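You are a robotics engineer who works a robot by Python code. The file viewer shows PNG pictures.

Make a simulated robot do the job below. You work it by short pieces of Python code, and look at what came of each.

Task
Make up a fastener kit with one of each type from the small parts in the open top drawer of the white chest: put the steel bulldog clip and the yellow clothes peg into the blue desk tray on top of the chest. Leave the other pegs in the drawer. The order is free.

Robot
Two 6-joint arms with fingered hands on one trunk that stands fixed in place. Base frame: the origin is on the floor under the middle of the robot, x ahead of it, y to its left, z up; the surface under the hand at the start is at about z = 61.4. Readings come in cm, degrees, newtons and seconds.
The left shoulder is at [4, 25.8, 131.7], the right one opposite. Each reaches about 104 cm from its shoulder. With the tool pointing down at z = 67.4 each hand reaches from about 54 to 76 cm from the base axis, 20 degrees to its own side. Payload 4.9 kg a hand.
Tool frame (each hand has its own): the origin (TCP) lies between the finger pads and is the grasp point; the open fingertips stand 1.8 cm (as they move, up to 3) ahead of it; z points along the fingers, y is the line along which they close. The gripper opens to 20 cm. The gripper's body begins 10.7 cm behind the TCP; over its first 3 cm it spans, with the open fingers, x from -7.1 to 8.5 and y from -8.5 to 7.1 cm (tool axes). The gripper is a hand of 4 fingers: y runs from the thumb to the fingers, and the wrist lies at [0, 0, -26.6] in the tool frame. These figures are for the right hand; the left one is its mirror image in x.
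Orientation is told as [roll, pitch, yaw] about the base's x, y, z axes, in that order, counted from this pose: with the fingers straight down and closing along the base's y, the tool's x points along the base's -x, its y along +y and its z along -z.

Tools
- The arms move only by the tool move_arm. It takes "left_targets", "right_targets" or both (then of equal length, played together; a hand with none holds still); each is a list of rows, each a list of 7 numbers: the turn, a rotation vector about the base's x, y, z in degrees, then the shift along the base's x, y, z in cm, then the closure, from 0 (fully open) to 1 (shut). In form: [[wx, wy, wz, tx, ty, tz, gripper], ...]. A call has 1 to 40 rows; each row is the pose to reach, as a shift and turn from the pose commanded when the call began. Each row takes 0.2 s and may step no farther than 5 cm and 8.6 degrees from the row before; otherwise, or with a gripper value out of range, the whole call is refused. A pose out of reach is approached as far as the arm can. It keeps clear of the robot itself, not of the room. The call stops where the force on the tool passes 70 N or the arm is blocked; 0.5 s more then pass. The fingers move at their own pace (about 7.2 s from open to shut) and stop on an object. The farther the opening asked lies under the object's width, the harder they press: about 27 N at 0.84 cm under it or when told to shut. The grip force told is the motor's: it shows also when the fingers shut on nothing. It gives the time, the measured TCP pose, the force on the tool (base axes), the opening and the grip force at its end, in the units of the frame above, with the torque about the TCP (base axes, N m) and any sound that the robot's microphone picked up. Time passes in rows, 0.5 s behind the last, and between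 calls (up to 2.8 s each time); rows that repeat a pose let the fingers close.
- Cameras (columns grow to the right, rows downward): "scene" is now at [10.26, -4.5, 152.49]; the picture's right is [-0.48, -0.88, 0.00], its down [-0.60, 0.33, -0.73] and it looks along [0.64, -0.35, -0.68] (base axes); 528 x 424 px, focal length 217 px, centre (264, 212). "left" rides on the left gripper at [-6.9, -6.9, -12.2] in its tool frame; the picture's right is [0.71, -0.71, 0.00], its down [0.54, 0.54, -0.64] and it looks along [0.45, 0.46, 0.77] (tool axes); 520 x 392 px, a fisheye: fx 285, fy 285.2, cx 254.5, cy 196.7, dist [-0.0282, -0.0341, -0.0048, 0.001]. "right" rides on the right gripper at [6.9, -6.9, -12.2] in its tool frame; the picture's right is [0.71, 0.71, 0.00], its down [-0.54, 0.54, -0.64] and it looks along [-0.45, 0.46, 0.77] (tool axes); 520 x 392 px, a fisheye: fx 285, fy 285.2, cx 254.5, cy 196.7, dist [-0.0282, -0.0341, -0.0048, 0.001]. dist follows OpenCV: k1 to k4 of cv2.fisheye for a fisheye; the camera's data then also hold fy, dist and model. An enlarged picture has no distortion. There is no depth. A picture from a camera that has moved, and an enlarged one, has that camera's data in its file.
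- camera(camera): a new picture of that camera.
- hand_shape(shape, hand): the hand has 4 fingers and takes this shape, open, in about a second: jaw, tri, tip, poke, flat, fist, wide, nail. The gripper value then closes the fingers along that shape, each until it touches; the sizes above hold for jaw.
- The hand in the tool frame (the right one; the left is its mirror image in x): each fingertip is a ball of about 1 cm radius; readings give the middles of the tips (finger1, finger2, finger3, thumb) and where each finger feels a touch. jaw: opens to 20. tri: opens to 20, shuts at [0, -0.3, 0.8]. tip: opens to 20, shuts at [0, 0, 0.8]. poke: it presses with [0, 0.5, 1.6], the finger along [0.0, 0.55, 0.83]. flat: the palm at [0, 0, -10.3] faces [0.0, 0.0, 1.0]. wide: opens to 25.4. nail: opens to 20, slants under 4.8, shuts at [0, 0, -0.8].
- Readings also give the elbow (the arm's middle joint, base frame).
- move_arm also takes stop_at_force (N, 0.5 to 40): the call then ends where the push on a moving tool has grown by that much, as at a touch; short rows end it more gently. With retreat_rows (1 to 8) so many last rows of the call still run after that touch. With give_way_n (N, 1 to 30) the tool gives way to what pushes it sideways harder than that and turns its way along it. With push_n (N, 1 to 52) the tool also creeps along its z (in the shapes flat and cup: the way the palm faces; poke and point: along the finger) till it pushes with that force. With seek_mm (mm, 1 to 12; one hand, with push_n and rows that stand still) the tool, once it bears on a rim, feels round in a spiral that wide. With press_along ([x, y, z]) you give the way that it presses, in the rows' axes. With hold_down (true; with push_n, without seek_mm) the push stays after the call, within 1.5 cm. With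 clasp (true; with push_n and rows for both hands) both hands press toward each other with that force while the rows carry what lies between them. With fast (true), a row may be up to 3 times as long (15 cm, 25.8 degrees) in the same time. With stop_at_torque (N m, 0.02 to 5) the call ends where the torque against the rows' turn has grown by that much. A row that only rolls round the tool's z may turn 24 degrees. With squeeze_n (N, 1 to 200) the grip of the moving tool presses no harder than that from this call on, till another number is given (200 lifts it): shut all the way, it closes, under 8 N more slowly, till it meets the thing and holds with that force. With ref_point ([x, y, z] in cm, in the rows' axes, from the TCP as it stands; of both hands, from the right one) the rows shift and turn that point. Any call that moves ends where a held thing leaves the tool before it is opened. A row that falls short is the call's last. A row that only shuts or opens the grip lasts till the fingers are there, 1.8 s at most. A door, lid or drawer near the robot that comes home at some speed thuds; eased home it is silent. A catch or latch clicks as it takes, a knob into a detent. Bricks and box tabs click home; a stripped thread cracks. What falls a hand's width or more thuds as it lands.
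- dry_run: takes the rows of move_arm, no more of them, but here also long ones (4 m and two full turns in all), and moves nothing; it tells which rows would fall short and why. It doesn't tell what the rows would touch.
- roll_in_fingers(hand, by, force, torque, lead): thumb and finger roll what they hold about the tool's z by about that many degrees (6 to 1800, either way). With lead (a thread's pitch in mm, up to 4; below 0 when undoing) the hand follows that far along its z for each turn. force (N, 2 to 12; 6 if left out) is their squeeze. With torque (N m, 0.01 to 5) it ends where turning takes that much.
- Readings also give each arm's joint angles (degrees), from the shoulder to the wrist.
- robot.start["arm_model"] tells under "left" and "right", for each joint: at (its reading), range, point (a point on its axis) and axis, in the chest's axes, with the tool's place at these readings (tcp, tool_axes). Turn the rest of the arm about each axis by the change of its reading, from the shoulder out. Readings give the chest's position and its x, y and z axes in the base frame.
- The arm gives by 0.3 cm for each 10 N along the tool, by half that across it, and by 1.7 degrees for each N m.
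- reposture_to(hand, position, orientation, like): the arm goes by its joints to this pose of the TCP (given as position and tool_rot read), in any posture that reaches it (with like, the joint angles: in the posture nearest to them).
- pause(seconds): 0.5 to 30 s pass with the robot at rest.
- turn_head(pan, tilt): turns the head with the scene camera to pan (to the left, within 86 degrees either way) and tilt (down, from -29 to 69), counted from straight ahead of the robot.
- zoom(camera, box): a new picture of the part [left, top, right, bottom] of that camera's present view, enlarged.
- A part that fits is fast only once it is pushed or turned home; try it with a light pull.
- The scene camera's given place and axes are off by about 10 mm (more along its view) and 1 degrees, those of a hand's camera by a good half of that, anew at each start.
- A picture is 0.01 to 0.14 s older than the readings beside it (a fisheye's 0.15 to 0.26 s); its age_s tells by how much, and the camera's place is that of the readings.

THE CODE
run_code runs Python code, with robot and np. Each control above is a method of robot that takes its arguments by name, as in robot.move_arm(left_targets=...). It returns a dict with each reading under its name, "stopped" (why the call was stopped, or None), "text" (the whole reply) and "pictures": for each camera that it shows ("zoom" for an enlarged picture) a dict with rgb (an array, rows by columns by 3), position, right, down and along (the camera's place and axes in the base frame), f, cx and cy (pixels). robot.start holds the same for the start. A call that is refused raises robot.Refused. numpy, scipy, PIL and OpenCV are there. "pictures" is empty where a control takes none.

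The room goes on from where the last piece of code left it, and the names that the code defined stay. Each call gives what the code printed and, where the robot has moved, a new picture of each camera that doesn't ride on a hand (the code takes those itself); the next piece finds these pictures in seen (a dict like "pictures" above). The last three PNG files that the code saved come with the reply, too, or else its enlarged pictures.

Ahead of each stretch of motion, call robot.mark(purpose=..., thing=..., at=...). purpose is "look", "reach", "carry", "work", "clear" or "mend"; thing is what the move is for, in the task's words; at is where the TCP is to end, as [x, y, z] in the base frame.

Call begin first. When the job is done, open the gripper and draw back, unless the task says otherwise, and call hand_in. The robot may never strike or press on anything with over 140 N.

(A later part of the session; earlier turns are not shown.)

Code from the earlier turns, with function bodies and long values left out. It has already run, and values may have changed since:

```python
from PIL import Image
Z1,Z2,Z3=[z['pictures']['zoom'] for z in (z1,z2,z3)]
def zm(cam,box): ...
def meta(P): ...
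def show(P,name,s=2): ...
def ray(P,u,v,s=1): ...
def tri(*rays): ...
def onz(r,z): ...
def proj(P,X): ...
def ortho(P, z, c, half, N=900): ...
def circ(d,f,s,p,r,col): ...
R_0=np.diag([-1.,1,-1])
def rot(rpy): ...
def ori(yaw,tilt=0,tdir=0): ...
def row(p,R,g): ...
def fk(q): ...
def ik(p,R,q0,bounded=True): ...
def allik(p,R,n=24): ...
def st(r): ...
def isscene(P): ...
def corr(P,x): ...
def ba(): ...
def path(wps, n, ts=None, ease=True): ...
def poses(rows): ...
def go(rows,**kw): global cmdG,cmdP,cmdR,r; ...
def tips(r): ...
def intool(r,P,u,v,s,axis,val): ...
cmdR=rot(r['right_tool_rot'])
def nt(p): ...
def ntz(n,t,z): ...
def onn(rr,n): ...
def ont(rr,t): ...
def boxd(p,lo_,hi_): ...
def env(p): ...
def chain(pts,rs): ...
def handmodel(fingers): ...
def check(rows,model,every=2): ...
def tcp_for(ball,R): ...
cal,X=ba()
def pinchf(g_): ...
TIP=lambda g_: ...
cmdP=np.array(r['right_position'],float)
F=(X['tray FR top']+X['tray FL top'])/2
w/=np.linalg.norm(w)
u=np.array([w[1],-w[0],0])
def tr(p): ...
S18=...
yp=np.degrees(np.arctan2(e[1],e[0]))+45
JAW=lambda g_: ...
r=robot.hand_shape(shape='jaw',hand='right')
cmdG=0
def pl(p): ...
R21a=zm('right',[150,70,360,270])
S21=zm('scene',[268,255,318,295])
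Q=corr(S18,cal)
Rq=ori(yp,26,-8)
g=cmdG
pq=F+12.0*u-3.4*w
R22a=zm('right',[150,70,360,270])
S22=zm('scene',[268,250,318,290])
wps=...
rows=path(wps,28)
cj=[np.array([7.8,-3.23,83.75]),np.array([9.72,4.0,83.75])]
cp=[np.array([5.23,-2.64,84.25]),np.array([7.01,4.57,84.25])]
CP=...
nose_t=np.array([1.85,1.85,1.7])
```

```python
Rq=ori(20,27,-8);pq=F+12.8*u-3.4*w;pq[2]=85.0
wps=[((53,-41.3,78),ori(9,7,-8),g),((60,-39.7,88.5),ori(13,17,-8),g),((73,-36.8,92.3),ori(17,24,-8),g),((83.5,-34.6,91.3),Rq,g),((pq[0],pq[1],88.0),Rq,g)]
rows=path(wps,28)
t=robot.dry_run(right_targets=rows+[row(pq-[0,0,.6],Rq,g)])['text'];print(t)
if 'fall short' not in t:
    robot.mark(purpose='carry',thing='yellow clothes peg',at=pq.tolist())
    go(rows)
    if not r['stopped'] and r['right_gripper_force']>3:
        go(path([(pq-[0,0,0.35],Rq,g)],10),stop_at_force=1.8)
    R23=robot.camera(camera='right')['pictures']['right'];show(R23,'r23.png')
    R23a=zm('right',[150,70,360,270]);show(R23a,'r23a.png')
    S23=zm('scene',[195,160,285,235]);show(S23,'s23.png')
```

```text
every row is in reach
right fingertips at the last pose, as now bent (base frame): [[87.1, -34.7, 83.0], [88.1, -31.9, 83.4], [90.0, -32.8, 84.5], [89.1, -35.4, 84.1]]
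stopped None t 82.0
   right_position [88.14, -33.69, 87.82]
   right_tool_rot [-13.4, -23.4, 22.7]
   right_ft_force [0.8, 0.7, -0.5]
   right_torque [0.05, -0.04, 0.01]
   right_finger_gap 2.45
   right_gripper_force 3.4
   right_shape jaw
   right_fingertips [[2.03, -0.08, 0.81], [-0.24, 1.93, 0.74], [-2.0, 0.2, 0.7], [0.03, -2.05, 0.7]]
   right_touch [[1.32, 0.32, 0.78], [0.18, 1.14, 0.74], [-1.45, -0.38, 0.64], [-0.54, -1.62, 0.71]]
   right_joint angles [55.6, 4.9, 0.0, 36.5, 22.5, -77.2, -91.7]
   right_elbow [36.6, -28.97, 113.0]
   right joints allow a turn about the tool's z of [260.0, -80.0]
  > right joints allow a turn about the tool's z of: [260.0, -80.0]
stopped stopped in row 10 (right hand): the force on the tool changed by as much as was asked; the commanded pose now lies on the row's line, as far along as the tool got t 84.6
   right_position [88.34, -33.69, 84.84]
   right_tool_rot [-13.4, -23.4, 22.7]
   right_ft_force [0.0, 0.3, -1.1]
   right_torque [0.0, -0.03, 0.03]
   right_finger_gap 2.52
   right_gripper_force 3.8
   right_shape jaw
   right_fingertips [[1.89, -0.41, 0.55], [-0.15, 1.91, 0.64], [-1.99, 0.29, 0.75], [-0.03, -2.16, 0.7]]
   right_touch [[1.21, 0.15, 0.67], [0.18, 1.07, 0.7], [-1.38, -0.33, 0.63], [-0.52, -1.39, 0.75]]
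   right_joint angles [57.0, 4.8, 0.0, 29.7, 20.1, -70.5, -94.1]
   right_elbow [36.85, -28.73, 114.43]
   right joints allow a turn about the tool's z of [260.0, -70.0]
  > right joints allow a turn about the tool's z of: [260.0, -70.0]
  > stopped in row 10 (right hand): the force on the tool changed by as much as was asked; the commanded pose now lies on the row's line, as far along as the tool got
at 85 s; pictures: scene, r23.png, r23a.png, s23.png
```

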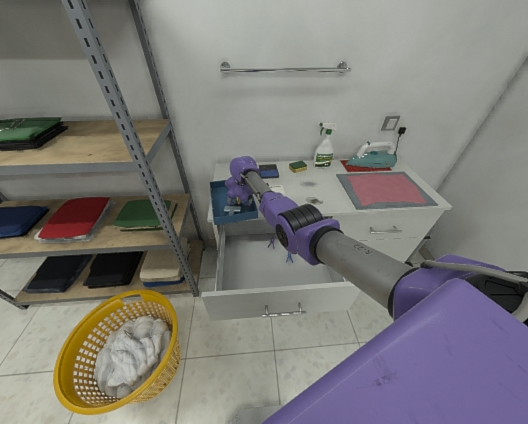

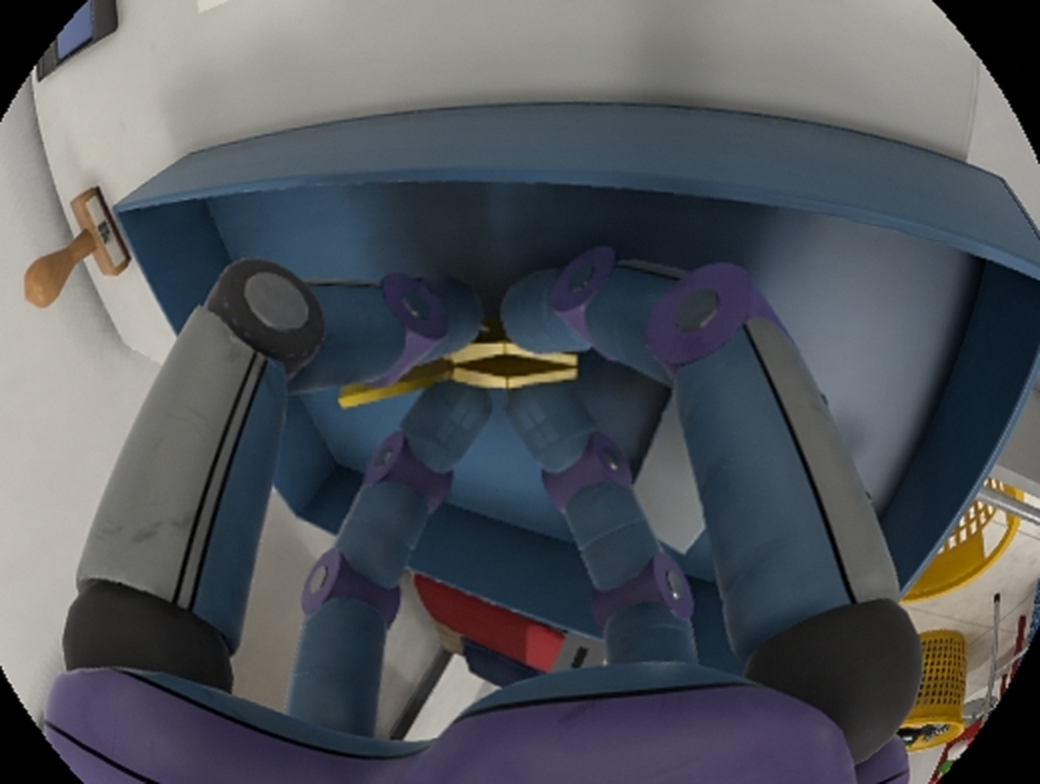

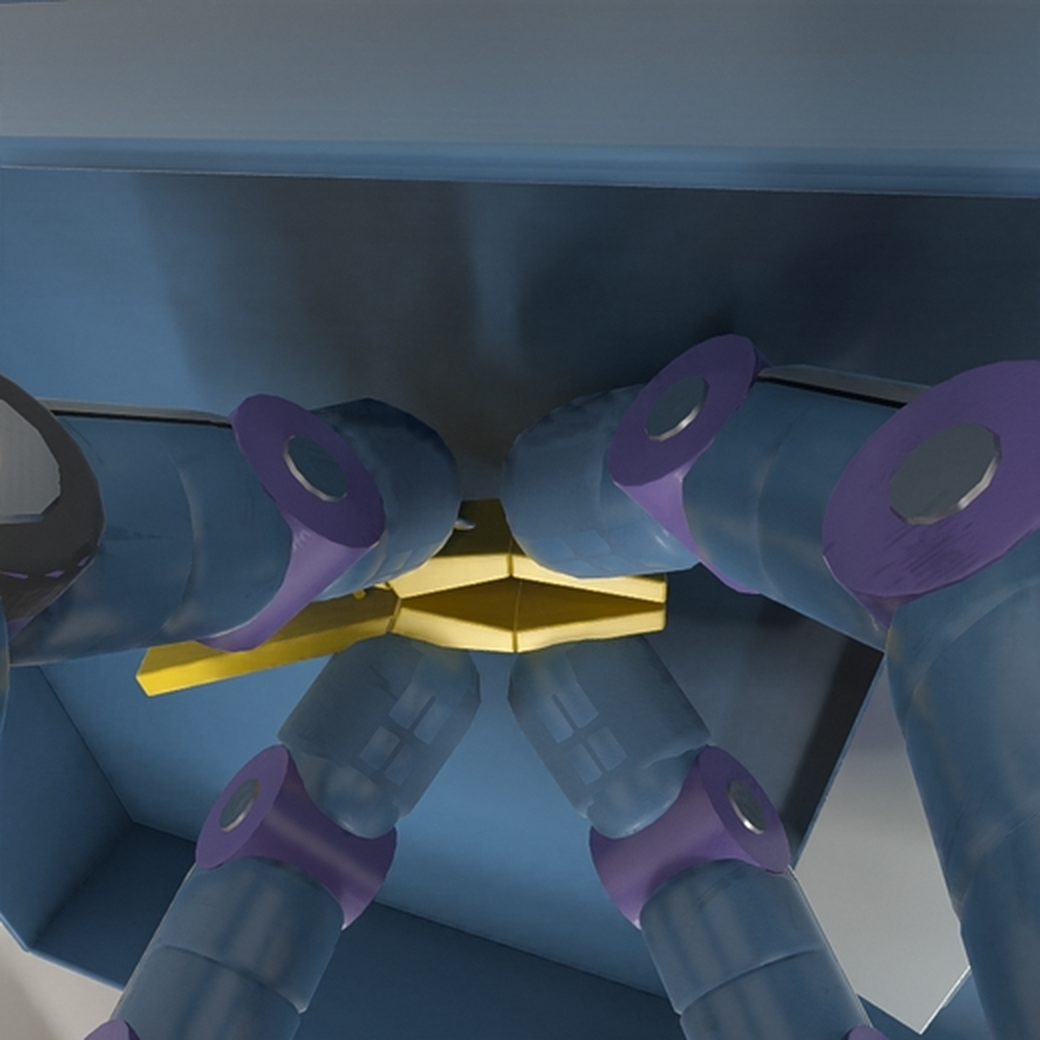

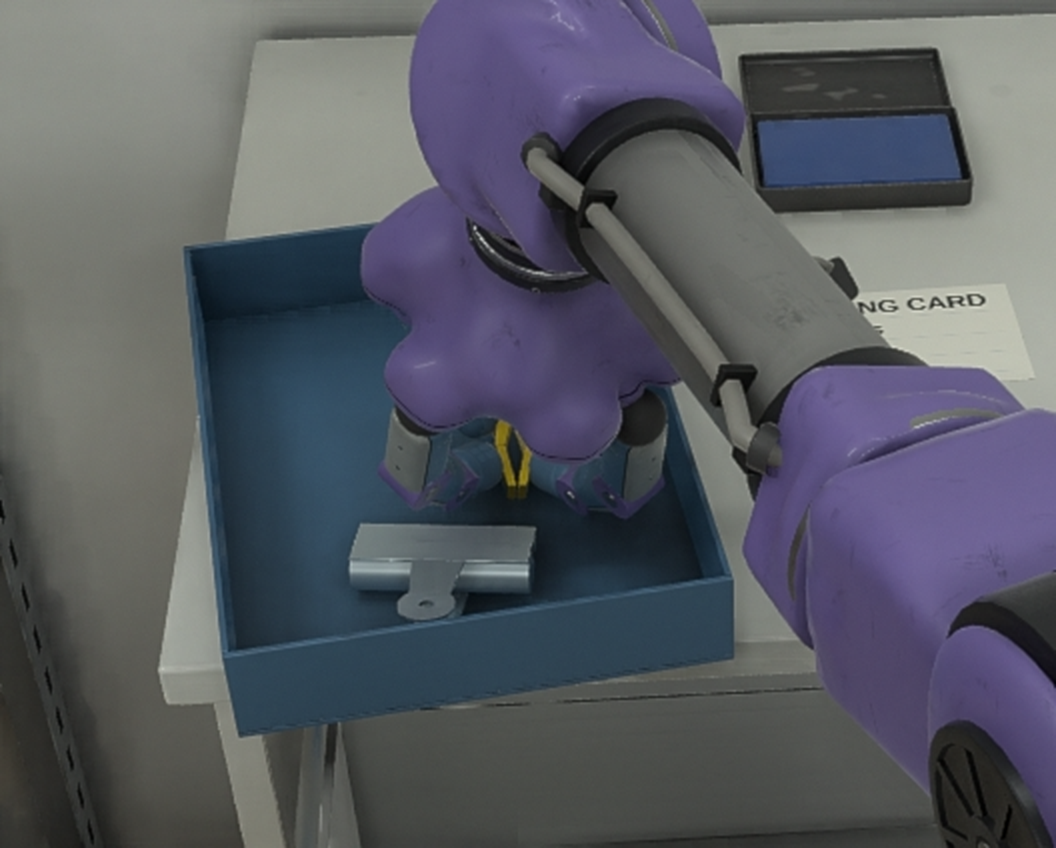

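```python
pE=np.array([60,-46,99.])
robot.mark(purpose='clear',thing='yellow clothes peg',at=pE.tolist())
go([[0,0,0,0,0,dz,0.77] for dz in (0.1,0.3,0.5,0.65,0.75)])
R24=robot.camera(camera='right')['pictures']['right'];show(R24,'r24.png')
S24=zm('scene',[195,160,285,235]);show(S24,'s24.png')
```

```text
stopped None t 85.9
   right_position [88.33, -33.72, 85.68]
   right_tool_rot [-13.4, -23.4, 22.7]
   right_ft_force [-0.2, -0.1, 0.1]
   right_torque [0.02, 0.02, 0.01]
   right_finger_gap 4.52
   right_gripper_force 0.1
   right_shape jaw
   right_fingertips [[3.19, -0.03, 0.89], [-0.02, 3.13, 0.79], [-3.23, 0.17, 0.88], [0.0, -3.23, 0.83]]
   right_joint angles [56.4, 4.9, 0.0, 31.7, 20.8, -72.3, -93.5]
   right_elbow [36.98, -28.73, 113.95]
   right joints allow a turn about the tool's z of [260.0, -70.0]
  > right joints allow a turn about the tool's z of: [260.0, -70.0]
at 86 s; pictures: scene, r24.png, s24.png
```

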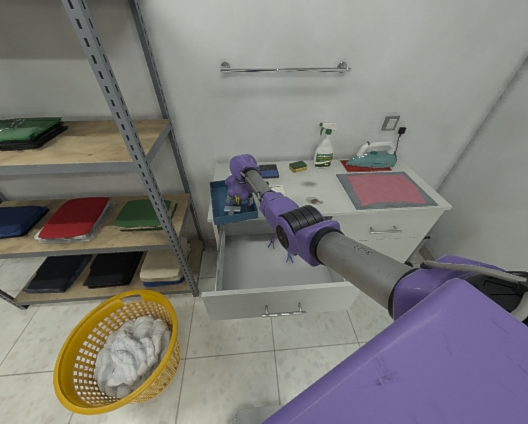

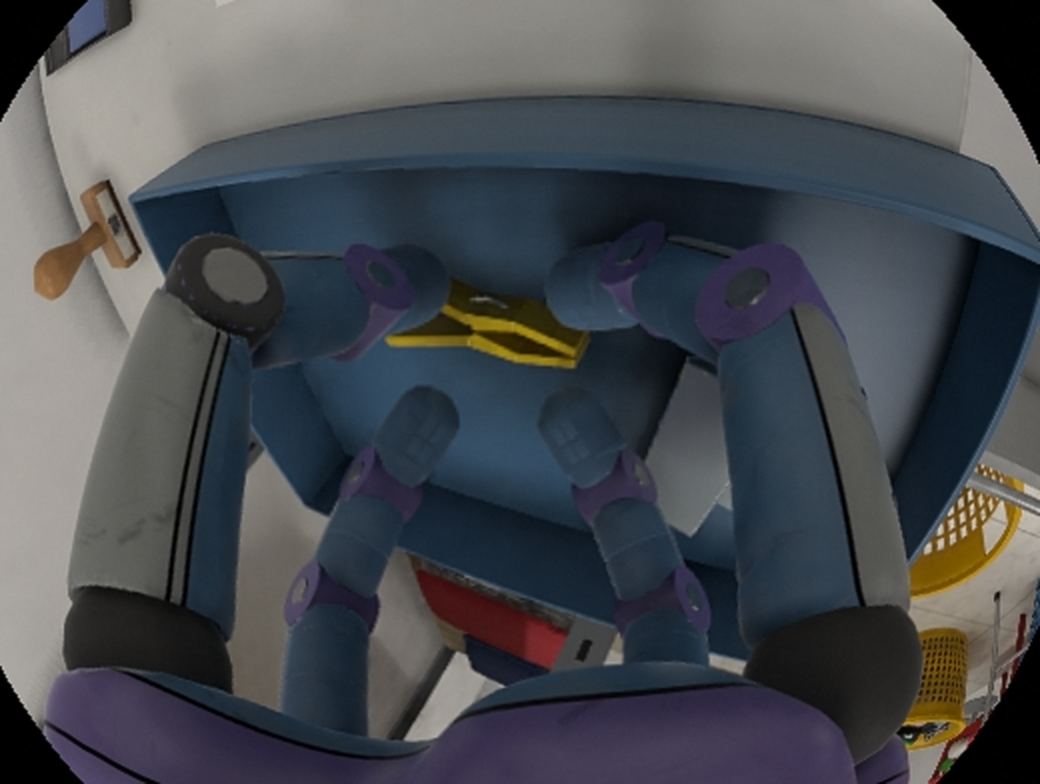

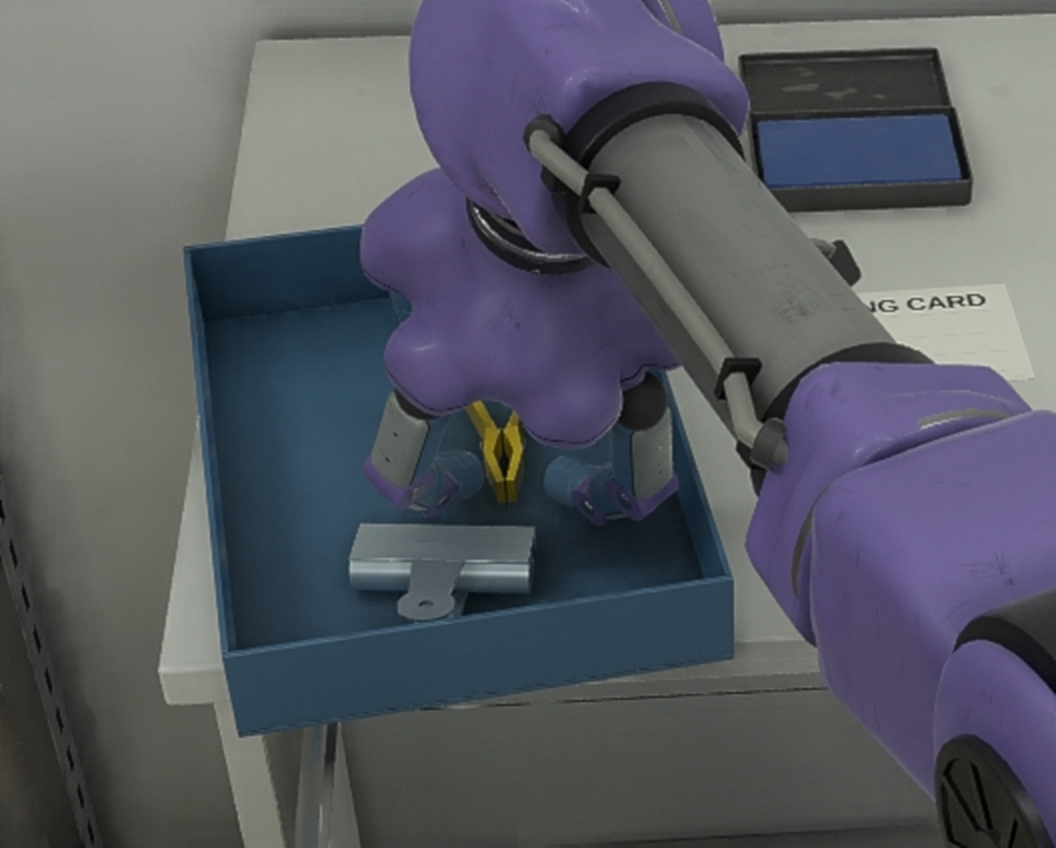

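```python
wps=[(cmdP+[-1.2,0,6.5],Rq,0.75),((78,-38,97.5),Rq,0.45),(pE,Rq,0.0)]
rows=path(wps,26,ts=[0,0.2,0.52,1])
check(rows,JAW,3)
t=robot.dry_run(right_targets=rows)['text'];print(t)
if 'fall short' not in t:
    robot.mark(purpose='clear',thing='yellow clothes peg',at=pE.tolist())
    go(rows)
    E1=zm('scene',[190,140,380,330]);E2=zm('scene',[245,220,335,292]);E3=zm('scene',[200,150,300,230])
    show(E1,'e1.png')
    Image.fromarray(np.hstack([Z2['rgb'],E2['rgb']])).save('e2.png')
    Image.fromarray(np.hstack([Z3['rgb'],E3['rgb']])).save('e3.png')
```

```text
0 [94.31  6.53 86.08] low 82.9 {'top': 1.1, 'rail': 2.9, 'trayR': 1.7} j [ 32. -73. -93.] 0.0
3 [94.07  6.41 88.77] low 85.6 {'top': 3.8, 'trayR': 2.8} j [ 39. -79. -91.] 0.0
6 [93.22  6.02 92.12] low 88.8 {} j [ 47. -87. -88.] 0.0
9 [90.92  3.53 95.18] low 91.5 {} j [ 61. -98. -84.] 0.0
12 [87.21 -1.17 97.37] low 93.0 {} j [  77. -110.  -78.] 0.0
15 [83.46 -5.55 98.18] low 93.2 {} j [  89. -117.  -73.] 0.0
18 [79.68 -9.87 98.7 ] low 93.2 {} j [  99. -120.  -67.] 0.0
21 [ 76.39 -13.6   98.94] low 93.0 {} j [ 107. -118.  -62.] 0.0
24 [ 74.17 -16.1   99.  ] low 92.8 {} j [ 111. -112.  -60.] 0.0
25 [ 73.77 -16.54  99.  ] low 92.7 {} j [ 112. -111.  -59.] 0.0
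every row is in reach
right fingertips at the last pose, as now bent (base frame): [[57.5, -47.2, 97.1], [59.3, -43.1, 97.7], [63.0, -44.8, 99.7], [61.2, -49.1, 99.1]]
stopped None t 91.4
   right_position [59.84, -45.95, 99.19]
   right_tool_rot [-13.6, -23.6, 22.8]
   right_ft_force [0.1, 0.5, -1.1]
   right_torque [-0.02, -0.02, 0.02]
   right_finger_gap 19.86
   right_gripper_force 0.0
   right_shape jaw
   right_fingertips [[11.0, 0.01, 0.8], [0.04, 10.91, 0.75], [-11.03, 0.06, 0.83], [-0.06, -10.81, 0.79]]
   right_joint angles [11.1, 47.0, 0.0, 112.4, 77.1, -110.8, -58.7]
   right_elbow [12.08, -53.29, 107.41]
   right joints allow a turn about the tool's z of [230.0, -110.0]
  > right joints allow a turn about the tool's z of: [230.0, -110.0]
at 91 s; pictures: scene, e1.png, e2.png, e3.png
```

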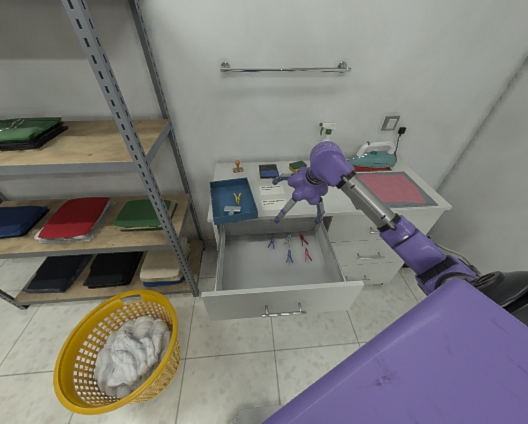

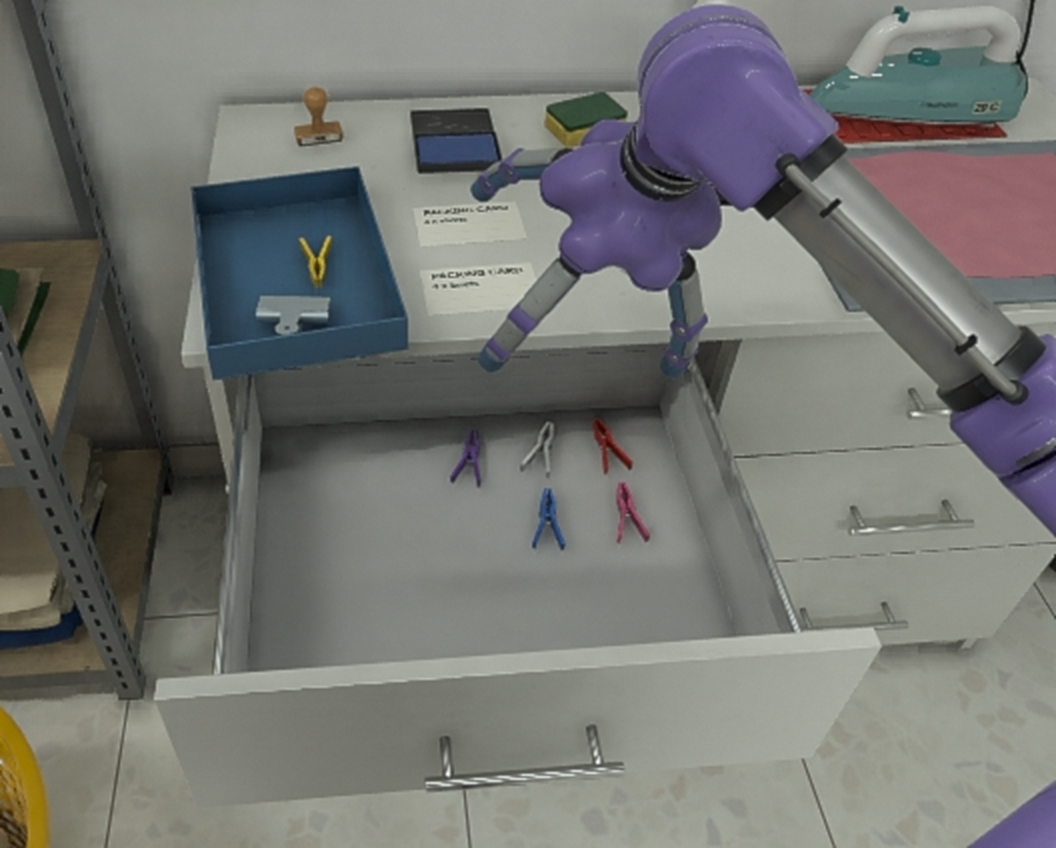

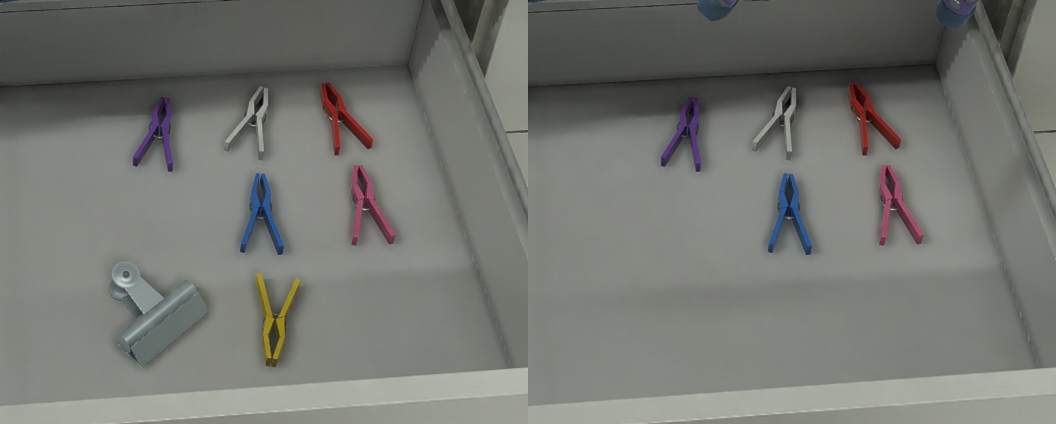

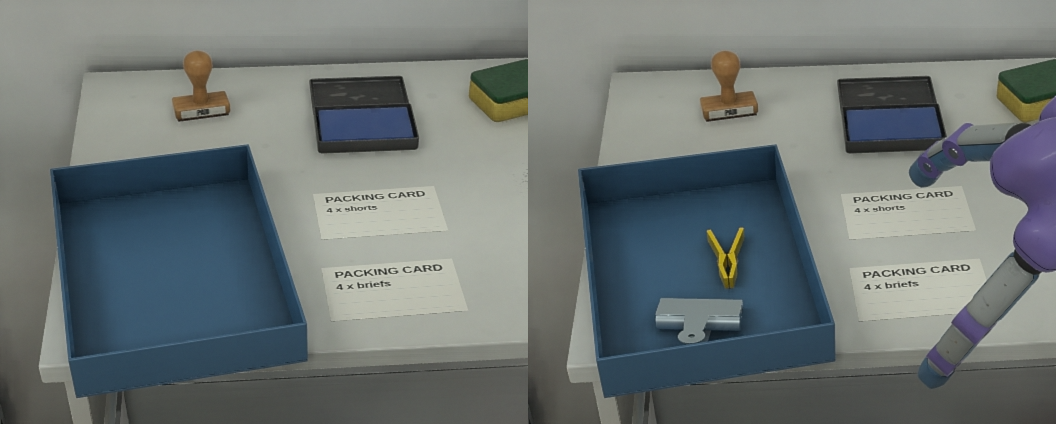

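Request:
hand_in()

```text
Handed in.
```

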